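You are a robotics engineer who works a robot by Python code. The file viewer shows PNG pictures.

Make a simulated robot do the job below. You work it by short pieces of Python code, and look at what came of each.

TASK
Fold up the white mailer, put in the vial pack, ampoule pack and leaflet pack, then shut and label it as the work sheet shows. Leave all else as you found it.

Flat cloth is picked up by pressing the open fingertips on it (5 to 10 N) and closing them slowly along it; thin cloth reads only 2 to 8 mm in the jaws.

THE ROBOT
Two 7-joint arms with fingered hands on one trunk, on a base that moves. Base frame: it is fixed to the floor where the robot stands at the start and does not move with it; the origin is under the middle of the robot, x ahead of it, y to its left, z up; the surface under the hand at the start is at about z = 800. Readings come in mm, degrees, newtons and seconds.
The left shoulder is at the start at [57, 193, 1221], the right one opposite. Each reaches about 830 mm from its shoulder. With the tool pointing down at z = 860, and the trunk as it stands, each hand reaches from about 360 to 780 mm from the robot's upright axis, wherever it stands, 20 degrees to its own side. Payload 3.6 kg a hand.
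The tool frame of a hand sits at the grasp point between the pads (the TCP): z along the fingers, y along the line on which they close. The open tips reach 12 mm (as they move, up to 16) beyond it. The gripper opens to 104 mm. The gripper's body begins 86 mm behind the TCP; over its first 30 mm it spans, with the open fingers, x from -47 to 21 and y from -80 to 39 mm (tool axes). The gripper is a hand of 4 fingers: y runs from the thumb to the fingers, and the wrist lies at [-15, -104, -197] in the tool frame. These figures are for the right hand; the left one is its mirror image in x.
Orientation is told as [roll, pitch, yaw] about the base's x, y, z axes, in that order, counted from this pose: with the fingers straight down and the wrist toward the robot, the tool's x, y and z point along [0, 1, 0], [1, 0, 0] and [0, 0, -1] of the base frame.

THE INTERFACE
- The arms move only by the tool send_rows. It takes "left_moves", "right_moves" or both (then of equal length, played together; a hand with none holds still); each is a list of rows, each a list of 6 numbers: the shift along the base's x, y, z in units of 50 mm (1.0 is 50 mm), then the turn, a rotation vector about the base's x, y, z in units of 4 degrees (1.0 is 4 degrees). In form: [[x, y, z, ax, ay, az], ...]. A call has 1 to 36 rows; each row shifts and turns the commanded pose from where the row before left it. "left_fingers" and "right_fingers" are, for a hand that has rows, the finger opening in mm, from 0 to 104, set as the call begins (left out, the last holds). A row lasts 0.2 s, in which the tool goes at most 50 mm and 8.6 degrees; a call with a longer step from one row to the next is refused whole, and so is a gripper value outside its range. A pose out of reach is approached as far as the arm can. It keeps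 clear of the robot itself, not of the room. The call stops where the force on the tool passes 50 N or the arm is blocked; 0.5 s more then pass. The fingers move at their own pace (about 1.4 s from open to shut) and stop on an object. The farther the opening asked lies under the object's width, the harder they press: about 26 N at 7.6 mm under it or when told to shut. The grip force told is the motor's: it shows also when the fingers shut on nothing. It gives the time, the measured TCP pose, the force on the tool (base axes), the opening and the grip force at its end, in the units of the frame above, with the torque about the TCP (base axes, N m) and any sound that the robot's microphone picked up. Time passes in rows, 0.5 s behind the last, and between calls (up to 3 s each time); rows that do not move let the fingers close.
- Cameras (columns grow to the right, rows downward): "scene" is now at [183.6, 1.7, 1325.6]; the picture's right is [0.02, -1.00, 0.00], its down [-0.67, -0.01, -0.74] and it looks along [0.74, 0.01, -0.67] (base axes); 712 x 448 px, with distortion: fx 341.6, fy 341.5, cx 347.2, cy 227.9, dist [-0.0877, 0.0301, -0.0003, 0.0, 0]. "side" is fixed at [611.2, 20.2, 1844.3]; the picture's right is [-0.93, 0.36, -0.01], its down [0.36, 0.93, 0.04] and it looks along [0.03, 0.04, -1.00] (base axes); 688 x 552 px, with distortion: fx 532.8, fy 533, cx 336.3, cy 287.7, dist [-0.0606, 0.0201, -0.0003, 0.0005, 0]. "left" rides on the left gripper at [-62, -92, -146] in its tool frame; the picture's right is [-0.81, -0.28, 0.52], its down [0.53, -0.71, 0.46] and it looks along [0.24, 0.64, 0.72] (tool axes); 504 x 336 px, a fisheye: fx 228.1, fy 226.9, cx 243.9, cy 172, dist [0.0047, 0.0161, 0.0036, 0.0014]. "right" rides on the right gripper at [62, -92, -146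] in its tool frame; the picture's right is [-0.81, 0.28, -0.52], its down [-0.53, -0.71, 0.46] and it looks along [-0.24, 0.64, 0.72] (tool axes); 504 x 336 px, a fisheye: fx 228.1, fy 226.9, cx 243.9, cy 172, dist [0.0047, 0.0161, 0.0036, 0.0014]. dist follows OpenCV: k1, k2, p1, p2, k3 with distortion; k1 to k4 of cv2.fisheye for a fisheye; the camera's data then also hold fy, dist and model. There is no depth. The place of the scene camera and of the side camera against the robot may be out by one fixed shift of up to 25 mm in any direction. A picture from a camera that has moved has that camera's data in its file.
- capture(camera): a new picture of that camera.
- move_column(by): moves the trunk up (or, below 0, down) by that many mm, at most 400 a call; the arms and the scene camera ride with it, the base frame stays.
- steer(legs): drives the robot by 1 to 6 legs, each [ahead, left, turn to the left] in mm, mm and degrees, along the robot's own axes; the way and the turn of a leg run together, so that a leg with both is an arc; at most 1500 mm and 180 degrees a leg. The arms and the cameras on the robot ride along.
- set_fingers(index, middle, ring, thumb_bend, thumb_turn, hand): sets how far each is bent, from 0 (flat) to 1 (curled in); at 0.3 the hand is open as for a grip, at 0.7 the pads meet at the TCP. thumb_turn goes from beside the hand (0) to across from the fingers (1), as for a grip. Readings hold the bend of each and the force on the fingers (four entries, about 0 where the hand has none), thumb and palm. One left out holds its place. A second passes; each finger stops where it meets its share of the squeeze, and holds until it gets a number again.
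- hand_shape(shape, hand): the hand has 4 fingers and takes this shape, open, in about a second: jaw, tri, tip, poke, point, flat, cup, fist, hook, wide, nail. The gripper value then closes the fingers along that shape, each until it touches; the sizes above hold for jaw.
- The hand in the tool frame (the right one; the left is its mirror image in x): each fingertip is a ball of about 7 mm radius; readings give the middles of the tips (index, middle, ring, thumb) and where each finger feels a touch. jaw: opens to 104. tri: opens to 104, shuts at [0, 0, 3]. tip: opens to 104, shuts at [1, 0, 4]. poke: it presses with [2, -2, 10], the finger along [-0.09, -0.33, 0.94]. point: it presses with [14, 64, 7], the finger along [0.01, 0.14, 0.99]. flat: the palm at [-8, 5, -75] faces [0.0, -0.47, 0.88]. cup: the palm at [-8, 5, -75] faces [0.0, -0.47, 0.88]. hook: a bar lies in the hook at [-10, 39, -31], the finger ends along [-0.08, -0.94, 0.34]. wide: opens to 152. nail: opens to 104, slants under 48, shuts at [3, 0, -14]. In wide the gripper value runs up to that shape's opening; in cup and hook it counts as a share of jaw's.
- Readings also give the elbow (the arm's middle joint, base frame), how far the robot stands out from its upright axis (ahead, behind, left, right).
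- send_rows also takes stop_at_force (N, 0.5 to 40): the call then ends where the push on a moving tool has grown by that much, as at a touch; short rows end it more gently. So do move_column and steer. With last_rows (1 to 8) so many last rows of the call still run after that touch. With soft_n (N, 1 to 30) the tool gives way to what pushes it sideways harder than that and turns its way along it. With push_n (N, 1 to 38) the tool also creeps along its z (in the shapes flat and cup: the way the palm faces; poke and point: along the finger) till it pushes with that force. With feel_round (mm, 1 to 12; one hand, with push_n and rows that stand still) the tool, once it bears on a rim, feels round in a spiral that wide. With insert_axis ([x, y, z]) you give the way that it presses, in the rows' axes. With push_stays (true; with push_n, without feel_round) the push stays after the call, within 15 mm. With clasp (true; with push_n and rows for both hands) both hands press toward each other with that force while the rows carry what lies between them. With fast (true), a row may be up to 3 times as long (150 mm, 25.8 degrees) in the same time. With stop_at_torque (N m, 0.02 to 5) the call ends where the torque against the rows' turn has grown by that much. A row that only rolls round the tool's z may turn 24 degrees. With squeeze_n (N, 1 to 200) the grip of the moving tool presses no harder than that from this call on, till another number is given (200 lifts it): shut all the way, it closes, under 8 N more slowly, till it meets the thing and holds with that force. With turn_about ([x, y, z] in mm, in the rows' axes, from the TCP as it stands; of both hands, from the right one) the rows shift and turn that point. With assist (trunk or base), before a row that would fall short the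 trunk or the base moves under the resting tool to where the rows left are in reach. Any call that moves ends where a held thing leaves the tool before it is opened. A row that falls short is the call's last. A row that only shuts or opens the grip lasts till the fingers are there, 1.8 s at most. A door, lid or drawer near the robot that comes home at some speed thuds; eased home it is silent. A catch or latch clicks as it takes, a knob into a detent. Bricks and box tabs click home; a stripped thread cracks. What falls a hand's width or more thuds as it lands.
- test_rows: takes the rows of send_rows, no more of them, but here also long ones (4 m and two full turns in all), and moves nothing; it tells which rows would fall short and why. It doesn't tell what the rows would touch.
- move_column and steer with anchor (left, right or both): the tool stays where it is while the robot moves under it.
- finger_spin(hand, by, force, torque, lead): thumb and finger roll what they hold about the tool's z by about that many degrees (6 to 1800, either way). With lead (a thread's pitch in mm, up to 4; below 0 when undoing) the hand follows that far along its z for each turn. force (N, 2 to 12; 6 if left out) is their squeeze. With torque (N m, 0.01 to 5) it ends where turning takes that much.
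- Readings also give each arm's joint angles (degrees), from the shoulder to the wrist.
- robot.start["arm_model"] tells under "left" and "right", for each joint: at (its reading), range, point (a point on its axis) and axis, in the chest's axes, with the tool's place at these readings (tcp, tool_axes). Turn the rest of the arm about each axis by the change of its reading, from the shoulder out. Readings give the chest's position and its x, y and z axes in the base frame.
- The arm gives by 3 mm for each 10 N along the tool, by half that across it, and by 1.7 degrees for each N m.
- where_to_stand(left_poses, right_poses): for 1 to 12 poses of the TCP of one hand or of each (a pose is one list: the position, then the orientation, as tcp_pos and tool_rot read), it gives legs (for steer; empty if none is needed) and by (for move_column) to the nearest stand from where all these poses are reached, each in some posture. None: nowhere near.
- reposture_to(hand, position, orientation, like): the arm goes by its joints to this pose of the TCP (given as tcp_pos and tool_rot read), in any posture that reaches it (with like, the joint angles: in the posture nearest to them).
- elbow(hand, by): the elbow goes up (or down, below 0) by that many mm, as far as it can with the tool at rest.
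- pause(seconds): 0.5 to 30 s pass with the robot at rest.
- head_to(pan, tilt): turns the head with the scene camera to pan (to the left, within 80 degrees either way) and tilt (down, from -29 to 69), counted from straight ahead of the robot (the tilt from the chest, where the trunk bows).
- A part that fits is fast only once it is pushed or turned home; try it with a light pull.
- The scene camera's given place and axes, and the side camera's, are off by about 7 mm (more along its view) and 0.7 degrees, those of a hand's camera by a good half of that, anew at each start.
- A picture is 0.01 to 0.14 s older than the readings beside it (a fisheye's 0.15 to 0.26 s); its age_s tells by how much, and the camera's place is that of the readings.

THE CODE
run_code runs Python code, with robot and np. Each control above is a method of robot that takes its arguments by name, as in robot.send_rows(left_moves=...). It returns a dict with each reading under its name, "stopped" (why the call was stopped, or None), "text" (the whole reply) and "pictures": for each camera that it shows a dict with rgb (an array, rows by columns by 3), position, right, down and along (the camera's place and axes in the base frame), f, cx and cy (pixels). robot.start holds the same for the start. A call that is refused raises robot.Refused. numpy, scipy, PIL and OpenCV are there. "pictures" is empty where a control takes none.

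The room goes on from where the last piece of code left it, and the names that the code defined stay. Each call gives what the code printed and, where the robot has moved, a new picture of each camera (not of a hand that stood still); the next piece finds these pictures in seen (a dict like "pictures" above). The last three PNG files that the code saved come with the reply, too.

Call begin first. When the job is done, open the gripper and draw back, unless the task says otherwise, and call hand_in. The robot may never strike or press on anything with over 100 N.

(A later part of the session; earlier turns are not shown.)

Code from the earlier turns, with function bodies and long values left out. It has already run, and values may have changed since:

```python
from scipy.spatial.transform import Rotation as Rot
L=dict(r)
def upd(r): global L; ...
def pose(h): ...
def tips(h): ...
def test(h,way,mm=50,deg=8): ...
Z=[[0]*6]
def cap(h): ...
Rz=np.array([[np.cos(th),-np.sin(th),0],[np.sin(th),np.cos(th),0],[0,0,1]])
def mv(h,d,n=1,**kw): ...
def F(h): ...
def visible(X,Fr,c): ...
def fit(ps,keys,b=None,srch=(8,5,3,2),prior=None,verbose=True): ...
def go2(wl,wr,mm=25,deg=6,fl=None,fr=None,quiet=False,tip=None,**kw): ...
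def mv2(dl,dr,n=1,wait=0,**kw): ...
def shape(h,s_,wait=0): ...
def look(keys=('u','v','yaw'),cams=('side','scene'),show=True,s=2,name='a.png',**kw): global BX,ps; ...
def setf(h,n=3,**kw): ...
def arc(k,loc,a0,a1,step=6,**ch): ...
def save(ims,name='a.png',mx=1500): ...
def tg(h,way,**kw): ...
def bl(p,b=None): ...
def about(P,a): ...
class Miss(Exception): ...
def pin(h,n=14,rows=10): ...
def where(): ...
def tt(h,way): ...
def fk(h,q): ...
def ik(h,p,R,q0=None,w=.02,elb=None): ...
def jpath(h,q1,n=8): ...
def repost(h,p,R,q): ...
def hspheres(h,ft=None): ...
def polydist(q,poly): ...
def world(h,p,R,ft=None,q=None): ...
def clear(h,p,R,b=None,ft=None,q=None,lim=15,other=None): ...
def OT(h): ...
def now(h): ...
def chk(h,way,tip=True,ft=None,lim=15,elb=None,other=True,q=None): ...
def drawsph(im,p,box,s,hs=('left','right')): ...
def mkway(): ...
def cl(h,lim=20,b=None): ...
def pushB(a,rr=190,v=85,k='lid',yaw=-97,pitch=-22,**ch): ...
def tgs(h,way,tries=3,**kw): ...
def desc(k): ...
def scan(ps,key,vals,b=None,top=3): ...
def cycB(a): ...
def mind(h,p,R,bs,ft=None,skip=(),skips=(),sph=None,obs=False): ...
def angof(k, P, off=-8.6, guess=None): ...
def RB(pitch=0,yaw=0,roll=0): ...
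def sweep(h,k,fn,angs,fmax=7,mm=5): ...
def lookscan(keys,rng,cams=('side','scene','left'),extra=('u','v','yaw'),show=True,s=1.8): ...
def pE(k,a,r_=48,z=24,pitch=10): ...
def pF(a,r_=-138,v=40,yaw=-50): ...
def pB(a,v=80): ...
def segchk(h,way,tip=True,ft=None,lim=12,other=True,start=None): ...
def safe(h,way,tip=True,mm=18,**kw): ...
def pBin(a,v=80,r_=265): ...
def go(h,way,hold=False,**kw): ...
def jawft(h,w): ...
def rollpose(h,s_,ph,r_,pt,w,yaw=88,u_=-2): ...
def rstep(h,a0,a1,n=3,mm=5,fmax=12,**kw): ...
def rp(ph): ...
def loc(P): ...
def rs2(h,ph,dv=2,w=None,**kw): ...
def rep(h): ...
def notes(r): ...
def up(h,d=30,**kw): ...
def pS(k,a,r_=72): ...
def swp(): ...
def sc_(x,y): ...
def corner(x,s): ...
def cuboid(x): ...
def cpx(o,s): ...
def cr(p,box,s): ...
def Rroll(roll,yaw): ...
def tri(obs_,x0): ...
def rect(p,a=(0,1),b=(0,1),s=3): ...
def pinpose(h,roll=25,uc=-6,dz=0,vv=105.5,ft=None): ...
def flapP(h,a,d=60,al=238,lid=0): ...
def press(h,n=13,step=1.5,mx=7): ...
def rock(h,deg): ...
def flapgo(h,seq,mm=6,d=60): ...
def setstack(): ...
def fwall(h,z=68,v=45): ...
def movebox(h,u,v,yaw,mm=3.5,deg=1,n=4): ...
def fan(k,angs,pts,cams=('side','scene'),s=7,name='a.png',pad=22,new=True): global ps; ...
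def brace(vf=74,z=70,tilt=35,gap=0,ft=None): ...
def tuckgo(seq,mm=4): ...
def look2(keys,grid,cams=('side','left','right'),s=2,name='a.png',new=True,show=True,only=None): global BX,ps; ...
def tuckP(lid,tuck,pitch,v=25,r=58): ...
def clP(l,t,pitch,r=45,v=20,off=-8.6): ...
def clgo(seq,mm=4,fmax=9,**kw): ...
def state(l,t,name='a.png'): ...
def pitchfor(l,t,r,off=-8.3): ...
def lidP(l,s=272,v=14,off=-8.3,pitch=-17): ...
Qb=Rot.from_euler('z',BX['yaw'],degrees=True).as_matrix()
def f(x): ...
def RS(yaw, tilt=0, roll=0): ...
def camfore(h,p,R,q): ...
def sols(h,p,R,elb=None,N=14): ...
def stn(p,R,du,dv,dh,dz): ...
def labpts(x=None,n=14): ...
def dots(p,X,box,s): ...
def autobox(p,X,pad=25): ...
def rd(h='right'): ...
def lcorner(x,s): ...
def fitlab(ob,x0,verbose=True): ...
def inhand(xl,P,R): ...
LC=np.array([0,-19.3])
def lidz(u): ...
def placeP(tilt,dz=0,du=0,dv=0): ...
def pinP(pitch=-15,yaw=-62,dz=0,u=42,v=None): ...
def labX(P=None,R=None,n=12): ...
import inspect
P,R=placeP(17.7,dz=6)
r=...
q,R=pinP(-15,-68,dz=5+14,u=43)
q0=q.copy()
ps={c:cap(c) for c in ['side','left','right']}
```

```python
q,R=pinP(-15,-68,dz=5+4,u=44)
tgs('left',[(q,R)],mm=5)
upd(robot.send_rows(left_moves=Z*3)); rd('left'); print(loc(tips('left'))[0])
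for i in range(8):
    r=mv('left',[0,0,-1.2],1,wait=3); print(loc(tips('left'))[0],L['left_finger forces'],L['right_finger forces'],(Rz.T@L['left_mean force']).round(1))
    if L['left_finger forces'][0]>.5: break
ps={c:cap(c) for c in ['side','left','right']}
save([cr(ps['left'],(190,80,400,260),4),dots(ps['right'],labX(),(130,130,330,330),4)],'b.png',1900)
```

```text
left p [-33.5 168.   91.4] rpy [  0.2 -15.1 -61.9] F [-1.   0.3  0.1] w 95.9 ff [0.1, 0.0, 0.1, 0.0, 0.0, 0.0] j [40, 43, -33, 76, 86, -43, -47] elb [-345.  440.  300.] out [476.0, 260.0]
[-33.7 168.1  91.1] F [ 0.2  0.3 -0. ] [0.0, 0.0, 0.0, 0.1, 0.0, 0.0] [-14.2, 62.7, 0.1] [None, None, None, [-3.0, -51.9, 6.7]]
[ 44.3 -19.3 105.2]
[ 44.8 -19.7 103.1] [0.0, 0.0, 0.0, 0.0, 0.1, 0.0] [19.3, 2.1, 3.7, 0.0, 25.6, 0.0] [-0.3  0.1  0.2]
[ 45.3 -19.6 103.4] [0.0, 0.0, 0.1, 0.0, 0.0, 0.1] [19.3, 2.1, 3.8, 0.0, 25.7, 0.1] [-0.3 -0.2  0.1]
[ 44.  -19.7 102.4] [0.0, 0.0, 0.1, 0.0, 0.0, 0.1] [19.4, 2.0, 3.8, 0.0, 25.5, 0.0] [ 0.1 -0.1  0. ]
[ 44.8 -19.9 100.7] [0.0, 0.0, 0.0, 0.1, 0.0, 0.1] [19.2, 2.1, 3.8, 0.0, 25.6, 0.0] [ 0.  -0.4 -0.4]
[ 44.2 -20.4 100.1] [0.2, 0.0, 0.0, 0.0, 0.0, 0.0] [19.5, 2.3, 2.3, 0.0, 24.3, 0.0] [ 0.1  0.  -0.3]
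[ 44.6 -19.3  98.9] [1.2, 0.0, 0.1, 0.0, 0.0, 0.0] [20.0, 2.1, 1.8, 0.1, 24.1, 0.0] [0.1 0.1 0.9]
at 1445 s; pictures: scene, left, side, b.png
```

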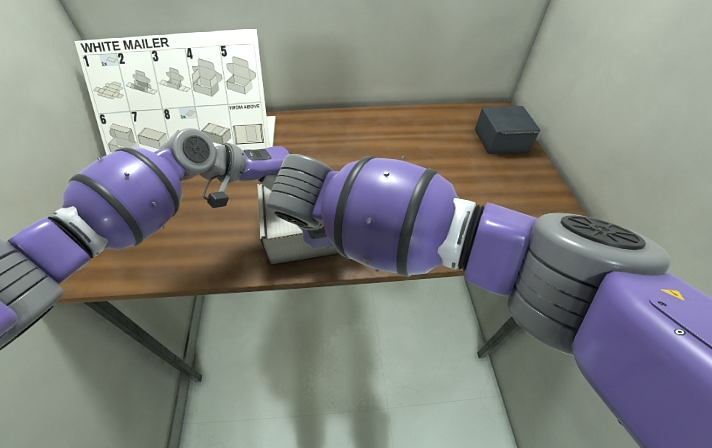

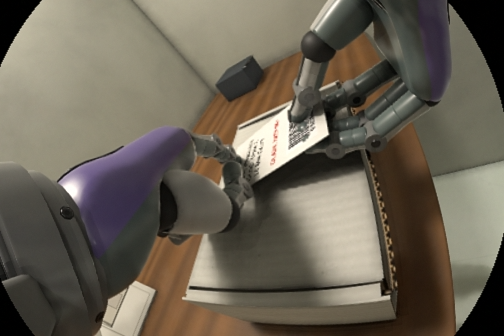

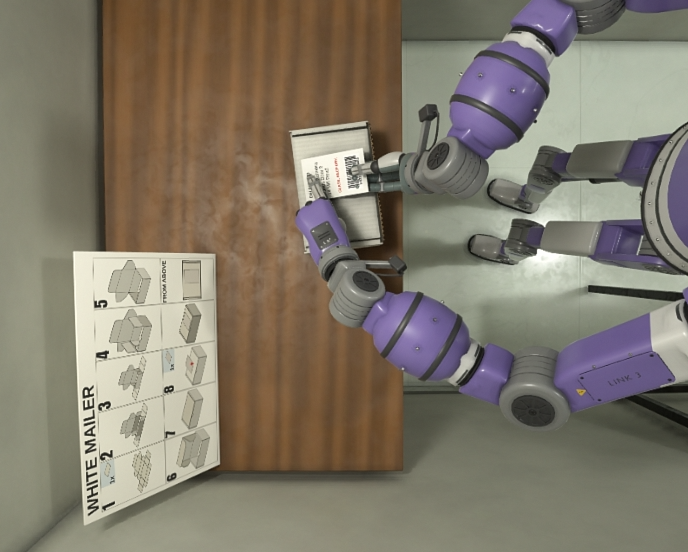

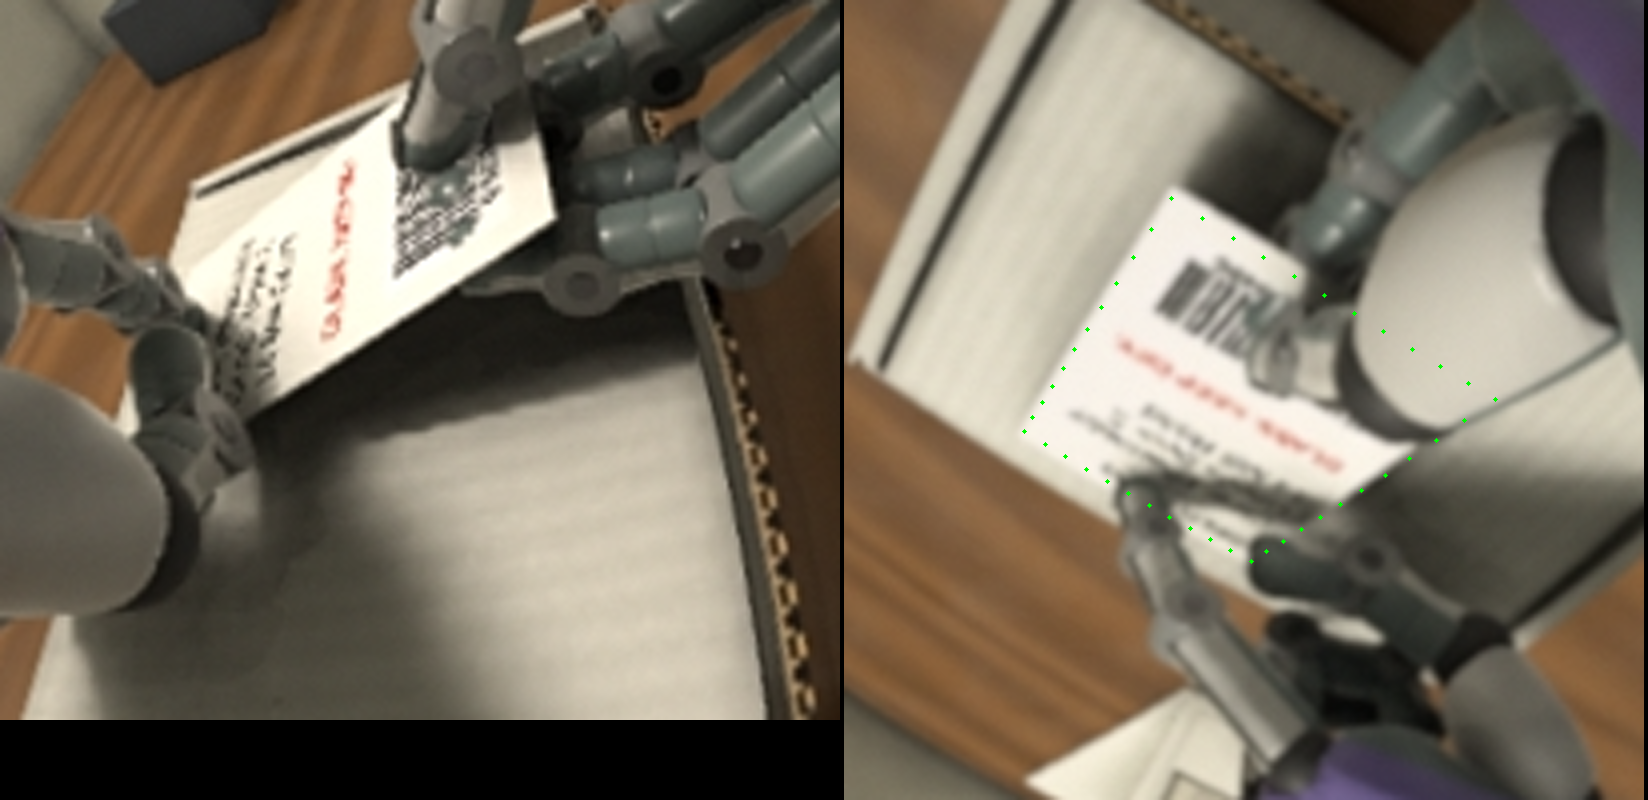

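```python
print([k for k in L if k.startswith('right')]); 
for k in L:
    if 'bend' in k: print(k,L[k])
r=upd(robot.send_rows(left_moves=Z*8,push_n=3,push_stays=True)); notes(r); rd('left'); print(loc(tips('left'))[0],L['right_finger forces'])
```

```text
['right_tcp_pos', 'right_tool_rot', 'right_contact_force', 'right_torque', 'right_gripper_width', 'right_grip_force', 'right_shape', 'right_bend', 'right_finger forces', 'right_fingertips', 'right_joint angles', 'right_elbow', "right joints allow a turn about the tool's z of", 'right_mean force', 'right_touch', 'right_still pressing with', 'right hand out of reach, approached as far as the arm can']
left_bend [0.28, 1.0, 1.0, 0.98, 0.87]
right_bend [0.71, 0.71, 0.71, 0.7, 1.0]
[-32.9 166.6  82.7] F [0.1 0.6 1.7] [2.8, 0.0, 0.0, 0.0, 0.0, 0.0] [-14.2, 62.7, 0.1] [[-14.9, 61.1, 5.2], None, None, None]
[ 45.  -20.7  97.2] [20.3, 2.2, 1.8, 0.0, 23.9, 0.0]
at 1446 s; pictures: scene, side
```

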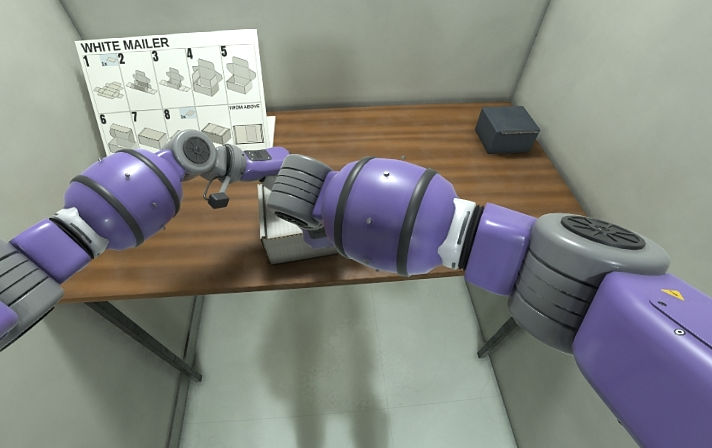

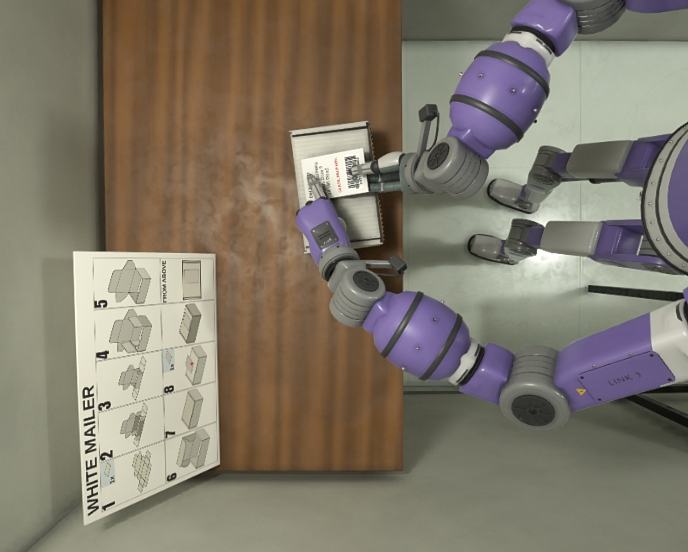

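```python
r=upd(robot.set_fingers(thumb_bend=0.56,hand='right')); notes(r)
print(L['right_bend'],L['right_finger forces'],L['left_finger forces'],loc(tips('right')),loc(tips('left'))[0])
ps={c:cap(c) for c in ['side','left','right']}
save([cr(ps['left'],(190,80,400,260),4),dots(ps['side'],labX(),(270,110,420,270),5)],'b.png',1900)
```

```text
[0.69, 0.71, 0.71, 0.58, 1.0] [0.7, 0.0, 0.0, 0.0, 0.0, 0.1] [3.3, 0.0, 0.0, 0.1, 0.1, 0.0] [[-33.4 -25.7 110.1]
 [-33.3  -9.1 107.8]
 [-35.6   6.8 108. ]
 [-23.8 -17.4 133.8]] [ 45.3 -20.8  97.7]
at 1448 s; pictures: scene, right, left, side, b.png
```

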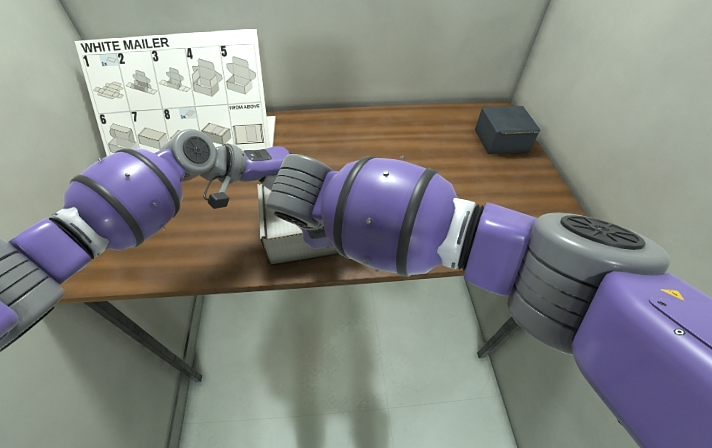

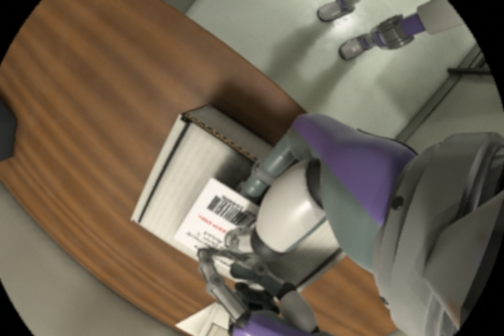

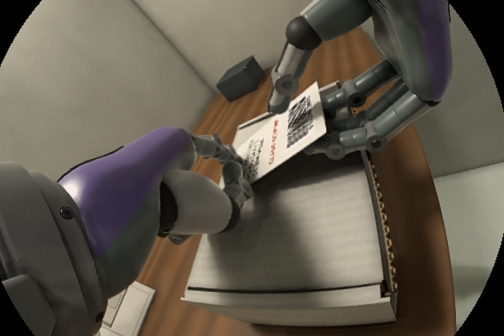

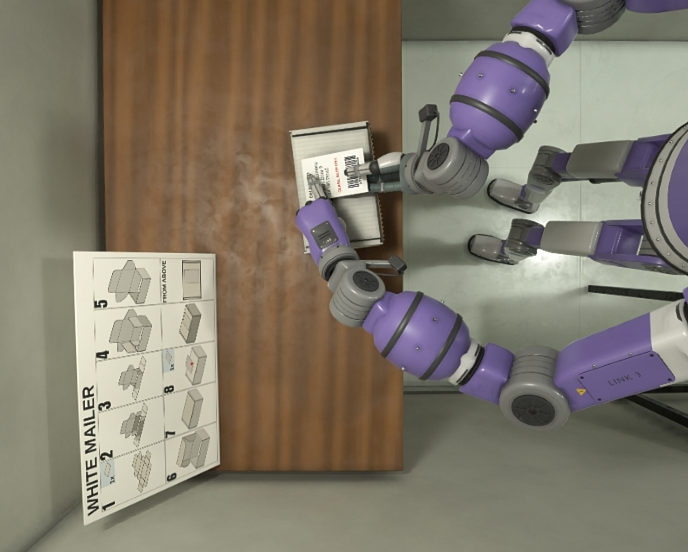

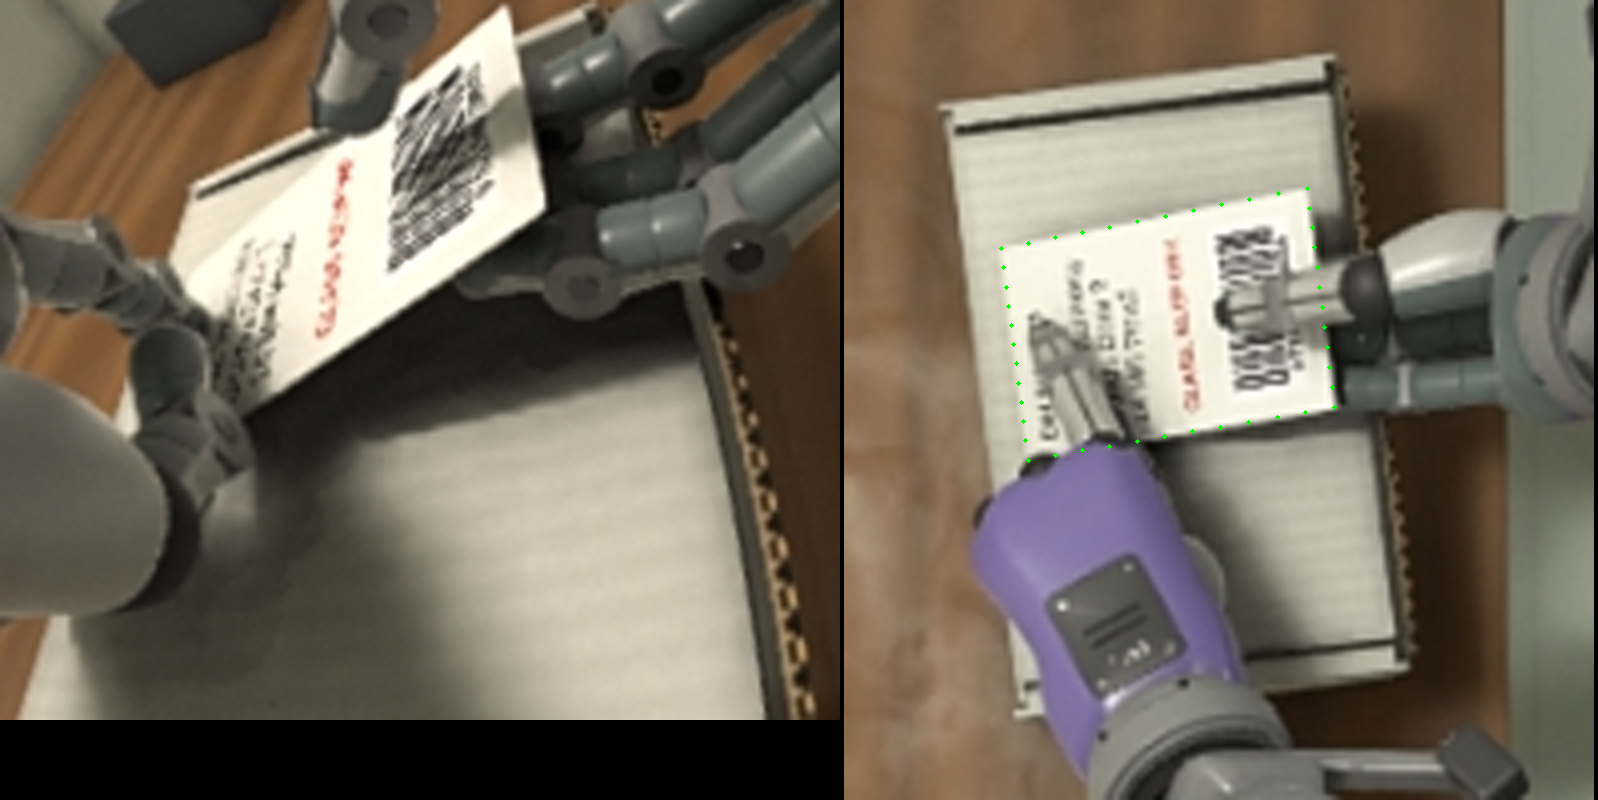

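```python
lab0=labX().copy()
r=mv('right',Qb@[-14,0,1],7,wait=2); 
print(L['right_bend'],L['right_finger forces'],L['left_finger forces'],loc(tips('right')),loc(tips('left'))[0])
ps={c:cap(c) for c in ['side','left','right']}
save([cr(ps['left'],(190,80,400,260),4),dots(ps['side'],lab0,(270,110,420,270),5)],'b.png',1900)
```

```text
[0.69, 0.71, 0.71, 0.58, 1.0] [0.4, 0.0, 0.1, 0.0, 0.0, 0.0] [3.0, 0.1, 0.1, 0.1, 0.1, 0.1] [[-47.9 -27.4 111.5]
 [-47.8 -10.8 109.2]
 [-50.1   5.1 109.4]
 [-38.3 -19.1 135.2]] [ 45.1 -20.5  97.3]
at 1450 s; pictures: scene, right, side, b.png
```

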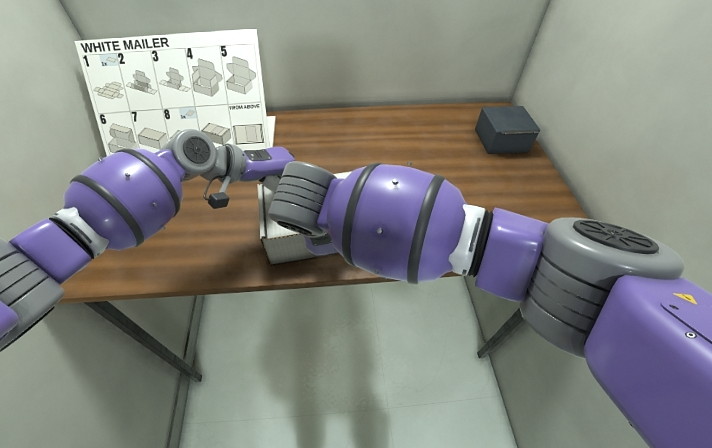

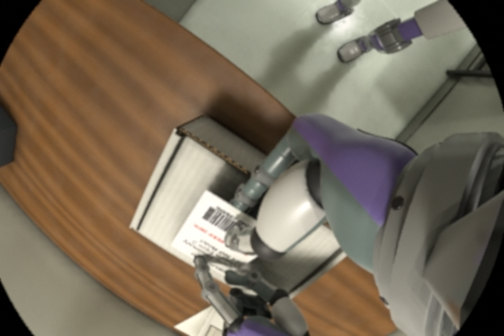

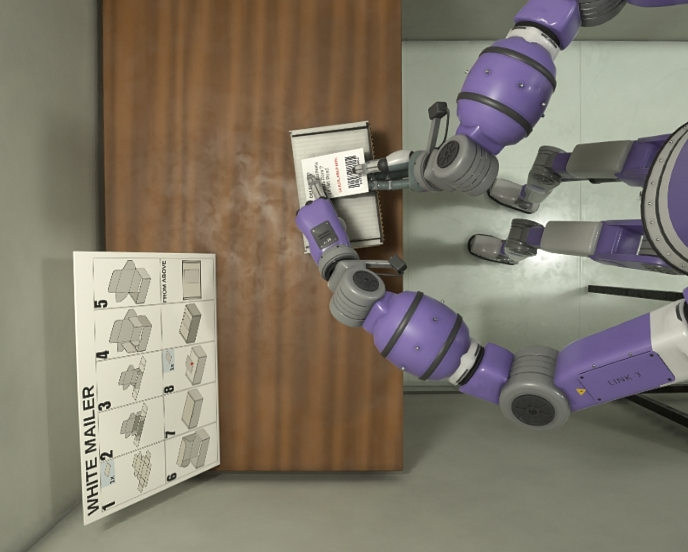

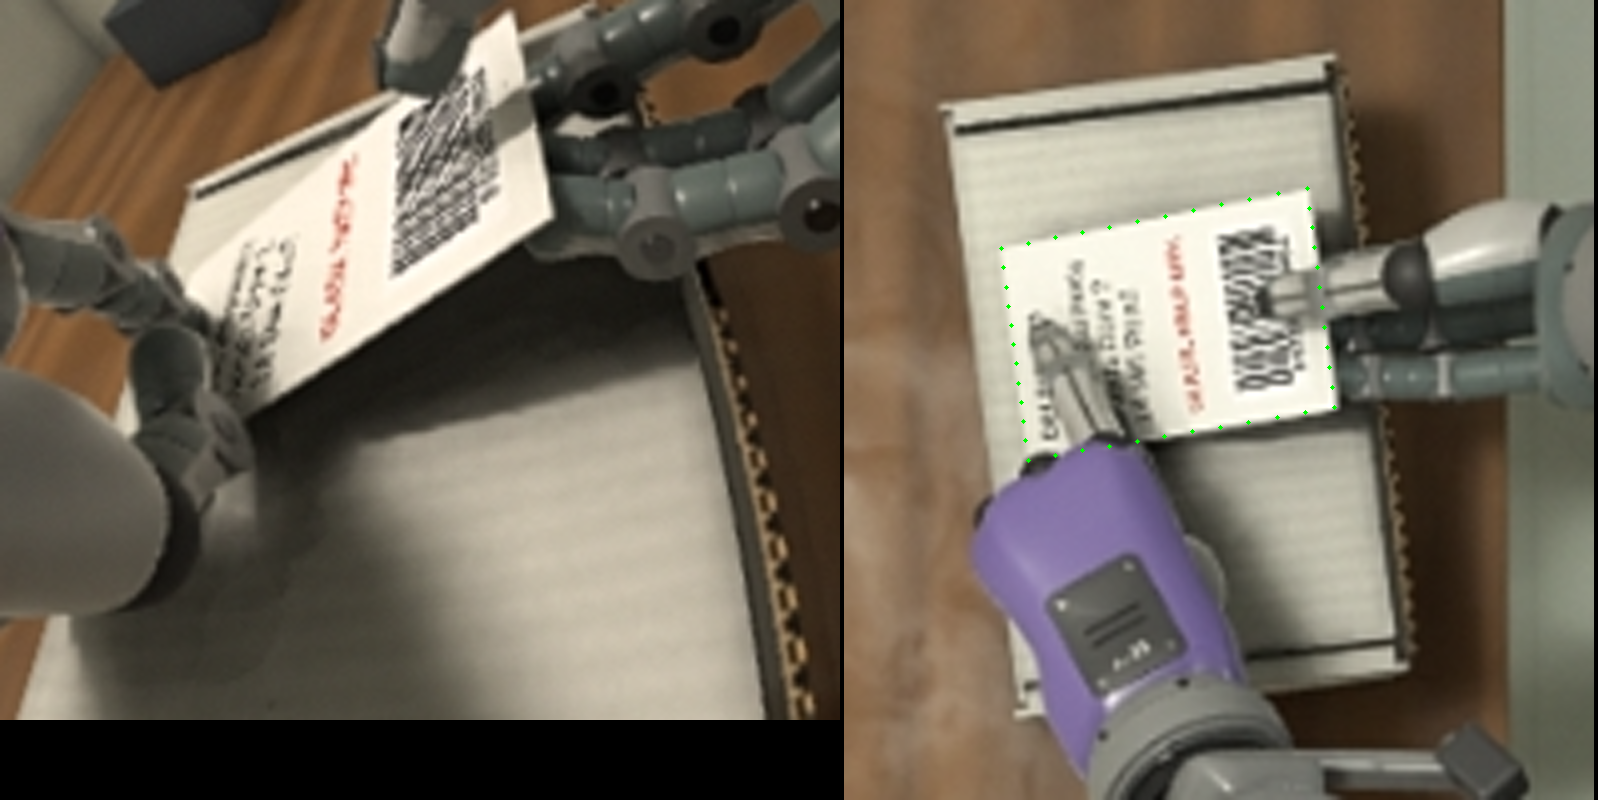

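```python
r=mv('right',Qb@[-8,0,-3],5,wait=1); print(L['right_finger forces'],L['left_finger forces'])
r=mv('right',Qb@[-18,0,0],12,wait=4); 
print(L['right_bend'],L['right_finger forces'],L['left_finger forces'],loc(tips('right')),loc(tips('left'))[0])
def labT(c=LC,yaw=0,n=12):
    sq=[(1,1),(1,-1),(-1,-1),(-1,1),(1,1)]; Qq=Rot.from_euler('z',yaw,degrees=True).as_matrix()[:2,:2]
    X=np.vstack([np.linspace(np.array(c)+Qq@[sq[i][0]*57,sq[i][1]*38],np.array(c)+Qq@[sq[i+1][0]*57,sq[i+1][1]*38],n) for i in range(4)])
    return np.array([bl((x,y,lidz(x))) for x,y in X])
ps={c:cap(c) for c in ['side','left','right']}
save([dots(ps['left'],labT(),(190,80,400,260),4),dots(ps['side'],labT(),(270,110,420,270),5)],'b.png',1900)
```

```text
[0.3, 0.0, 0.1, 0.1, 0.0, 0.1] [2.7, 0.0, 0.1, 0.0, 0.0, 0.1]
[0.7, 0.71, 0.71, 0.58, 1.0] [0.1, 0.1, 0.0, 0.1, 0.1, 0.0] [2.1, 0.1, 0.0, 0.1, 0.1, 0.0] [[-72.5 -29.9 108.2]
 [-71.7 -12.6 107.6]
 [-74.7   2.6 106.1]
 [-60.4 -19.3 132.7]] [ 46.1 -21.1  93.9]
at 1454 s; pictures: scene, right, left, side, b.png
```

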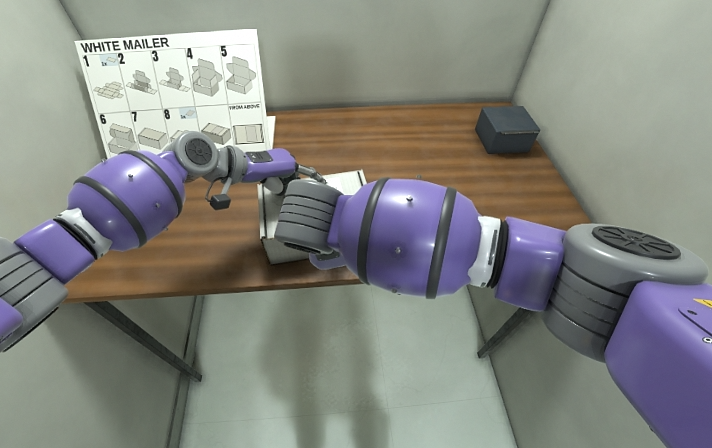

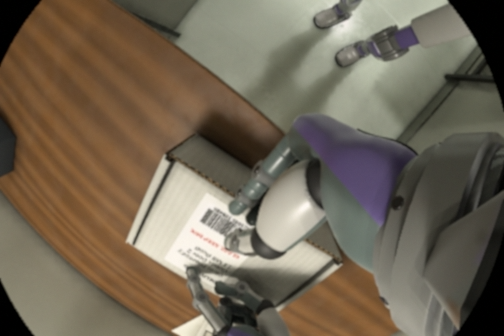

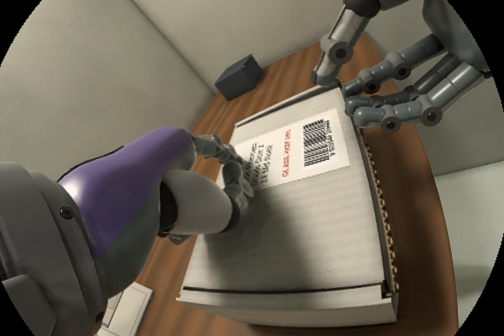

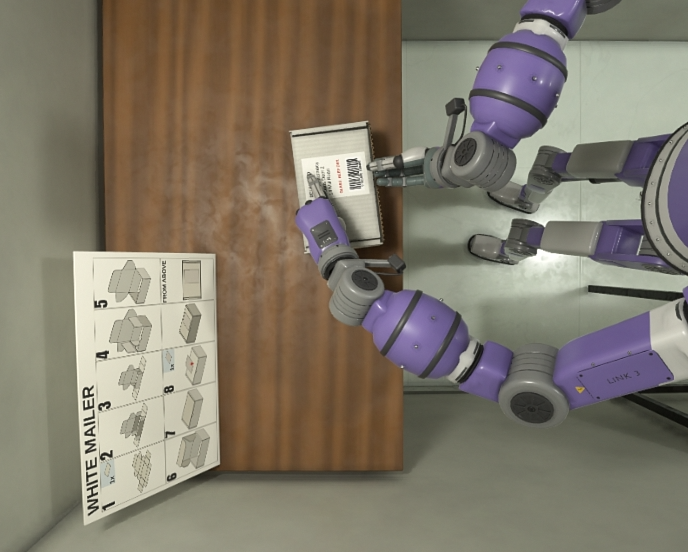

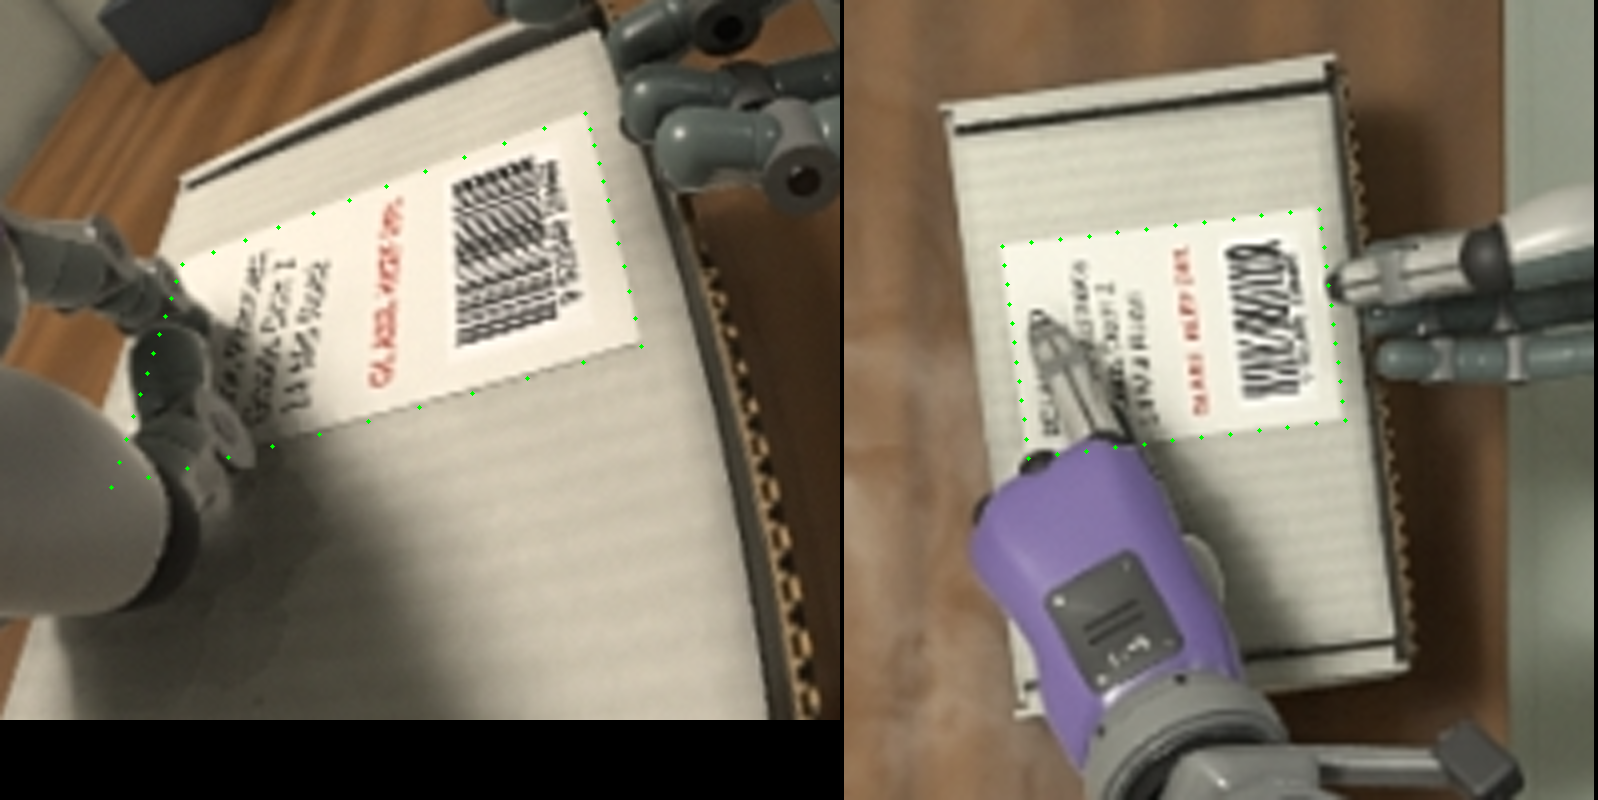

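```python
p,R=pose('right'); print(p)
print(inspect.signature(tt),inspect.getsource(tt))
way=[(p+[-6,-10,35],R),(np.array([-140,-60,175.]),Rot.from_euler('z',-12,degrees=True).as_matrix()@R)]
print(segchk('right',way,tip=False))
print(test('right',way))
```

```text
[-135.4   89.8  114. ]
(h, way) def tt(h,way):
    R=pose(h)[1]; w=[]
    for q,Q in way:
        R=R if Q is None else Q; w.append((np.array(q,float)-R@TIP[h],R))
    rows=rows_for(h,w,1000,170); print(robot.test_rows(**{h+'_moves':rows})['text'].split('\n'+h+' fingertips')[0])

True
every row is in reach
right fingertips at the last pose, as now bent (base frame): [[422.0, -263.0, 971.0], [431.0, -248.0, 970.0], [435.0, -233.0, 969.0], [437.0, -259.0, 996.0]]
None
at 1454 s; pictures: scene, side
```

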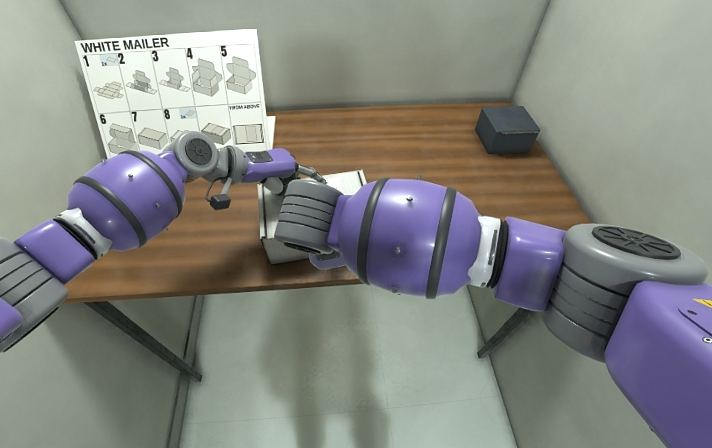

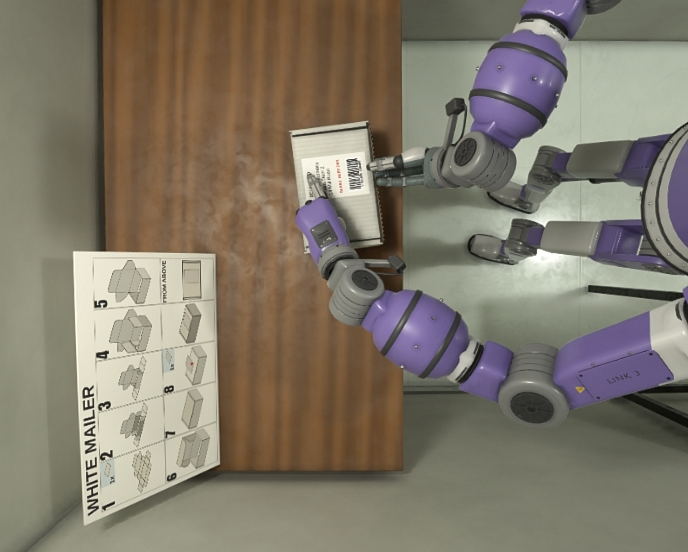

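```python
go('right',way,mm=16,deg=3)
print(L['left_finger forces'],loc(tips('left'))[0])
def pressdown(N=8,step=1.5,mx=14):
    for i in range(mx):
        r=mv('left',[0,0,-step],1,wait=2); f=L['left_finger forces'][0]
        if f>=N or r['stopped'] or max(L['left_finger forces'][1:])>1: break
    r=upd(robot.send_rows(left_moves=Z*5)); notes(r)
    print('pressed',loc(tips('left'))[0],L['left_finger forces'],(Rz.T@L['left_mean force']).round(1))
pressdown(8)
ps={c:cap(c) for c in ['side','left']}
save([dots(ps['left'],labT(),(190,80,400,260),4),dots(ps['side'],labT(),(270,110,420,270),5)],'b.png',1900)
```

```text
right p [-142.6  -60.5  175.5] rpy [  15.8   63.2 -174.4] F [ 0.2  0.5 -0.5] w 14.5 ff [0.1, 0.0, 0.0, 0.1, 0.0, 0.1] j [77, 20, -86, 99, -142, 85, 67] elb [-439. -235.  367.] out [472.0, 331.0]
[2.3, 0.0, 0.1, 0.0, 0.0, 0.1] [ 45.9 -20.5  94.6]
pressed [ 44.7 -21.9  92.1] [8.3, 0.0, 0.1, 0.0, 0.1, 0.0] [-1.3  2.1  9.7]
at 1461 s; pictures: scene, right, left, side, b.png
```

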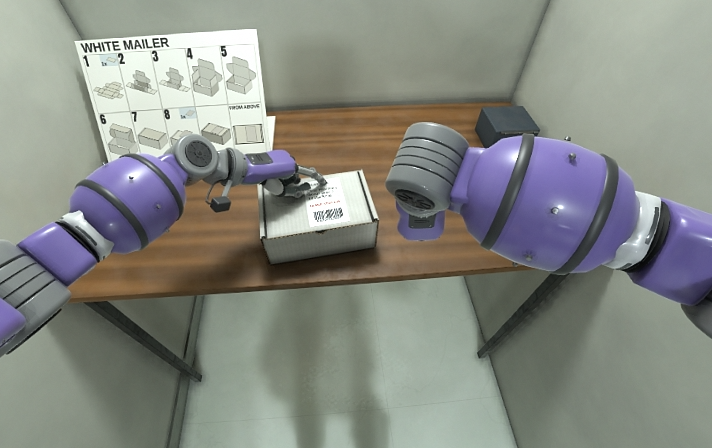

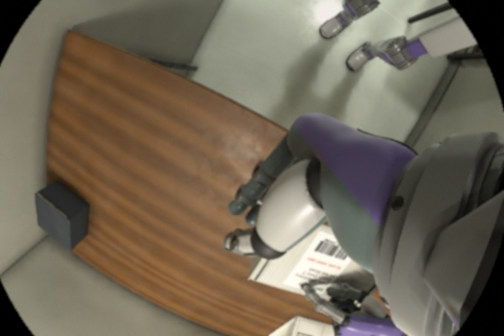

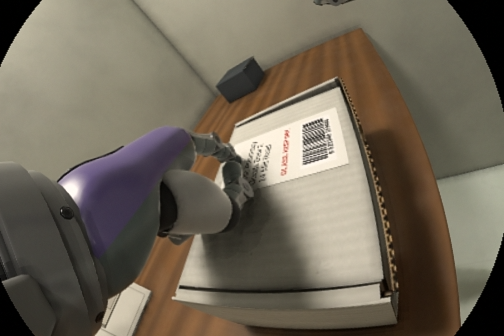

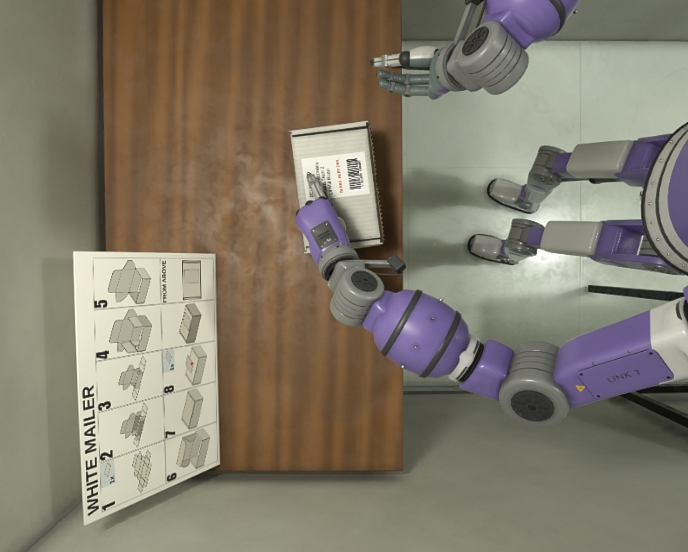

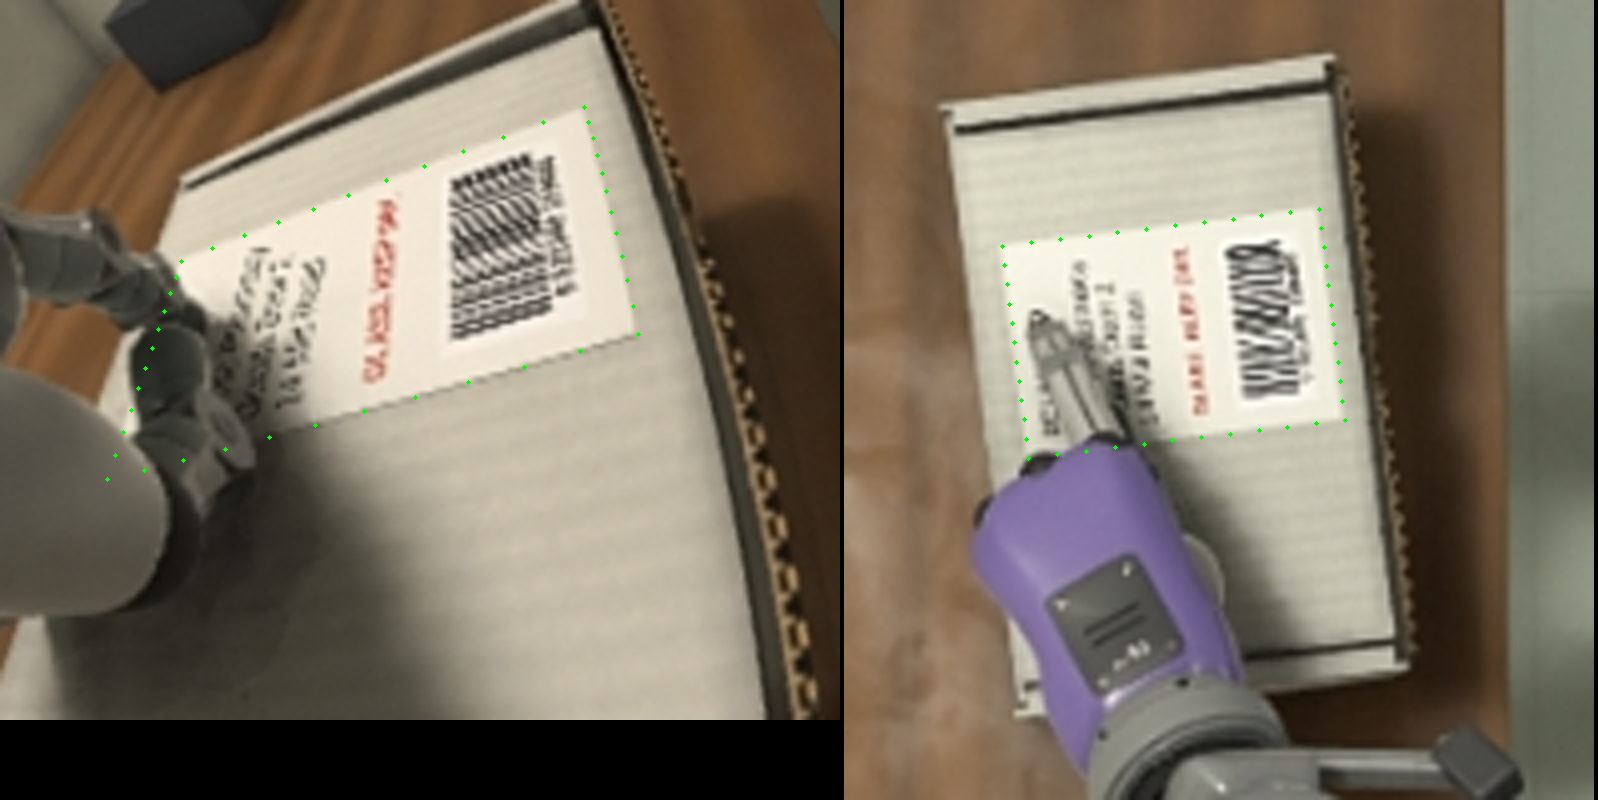

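```python
def pressat(u,v,N=8,yaw=-64):
    t=tips('left')[0]; R=RB(-13,yaw)
    q=bl((u,v,lidz(u)+7+2.5)); up=max(t[2],q[2])+9
    tgs('left',[(np.r_[t[:2],up],None),(np.r_[q[:2],up],R),(q,R)],mm=9)
    pressdown(N,step=2,mx=10)
import io,contextlib
def quiet(fn,*a,**k):
    s=io.StringIO()
    try:
        with contextlib.redirect_stdout(s): fn(*a,**k)
    finally:
        print('\n'.join(l for l in s.getvalue().split('\n') if l and not l.startswith(('left p','right p'))))
pressat(0,-19.3,9)
ps={c:cap(c) for c in ['side','left']}
save([dots(ps['left'],labT(),(150,80,400,280),4),dots(ps['side'],labT(),(270,110,420,270),5)],'b.png',1900)
```

```text
left p [-81.3 162.5  80.8] rpy [ -0.2 -12.2 -57.7] F [-0.5  0.4  2.7] w 0.0 ff [1.5, 0.0, 0.1, 0.0, 0.0, 0.0] j [33, 48, -34, 90, 70, -38, -25] elb [-373.  466.  297.] out [489.0, 330.0]
pressed [  1.8 -19.9  90.1] [12.0, 0.0, 0.0, 0.1, 0.0, 0.0] [-2.1  2.1 11.7]
at 1469 s; pictures: scene, left, side, b.png
```

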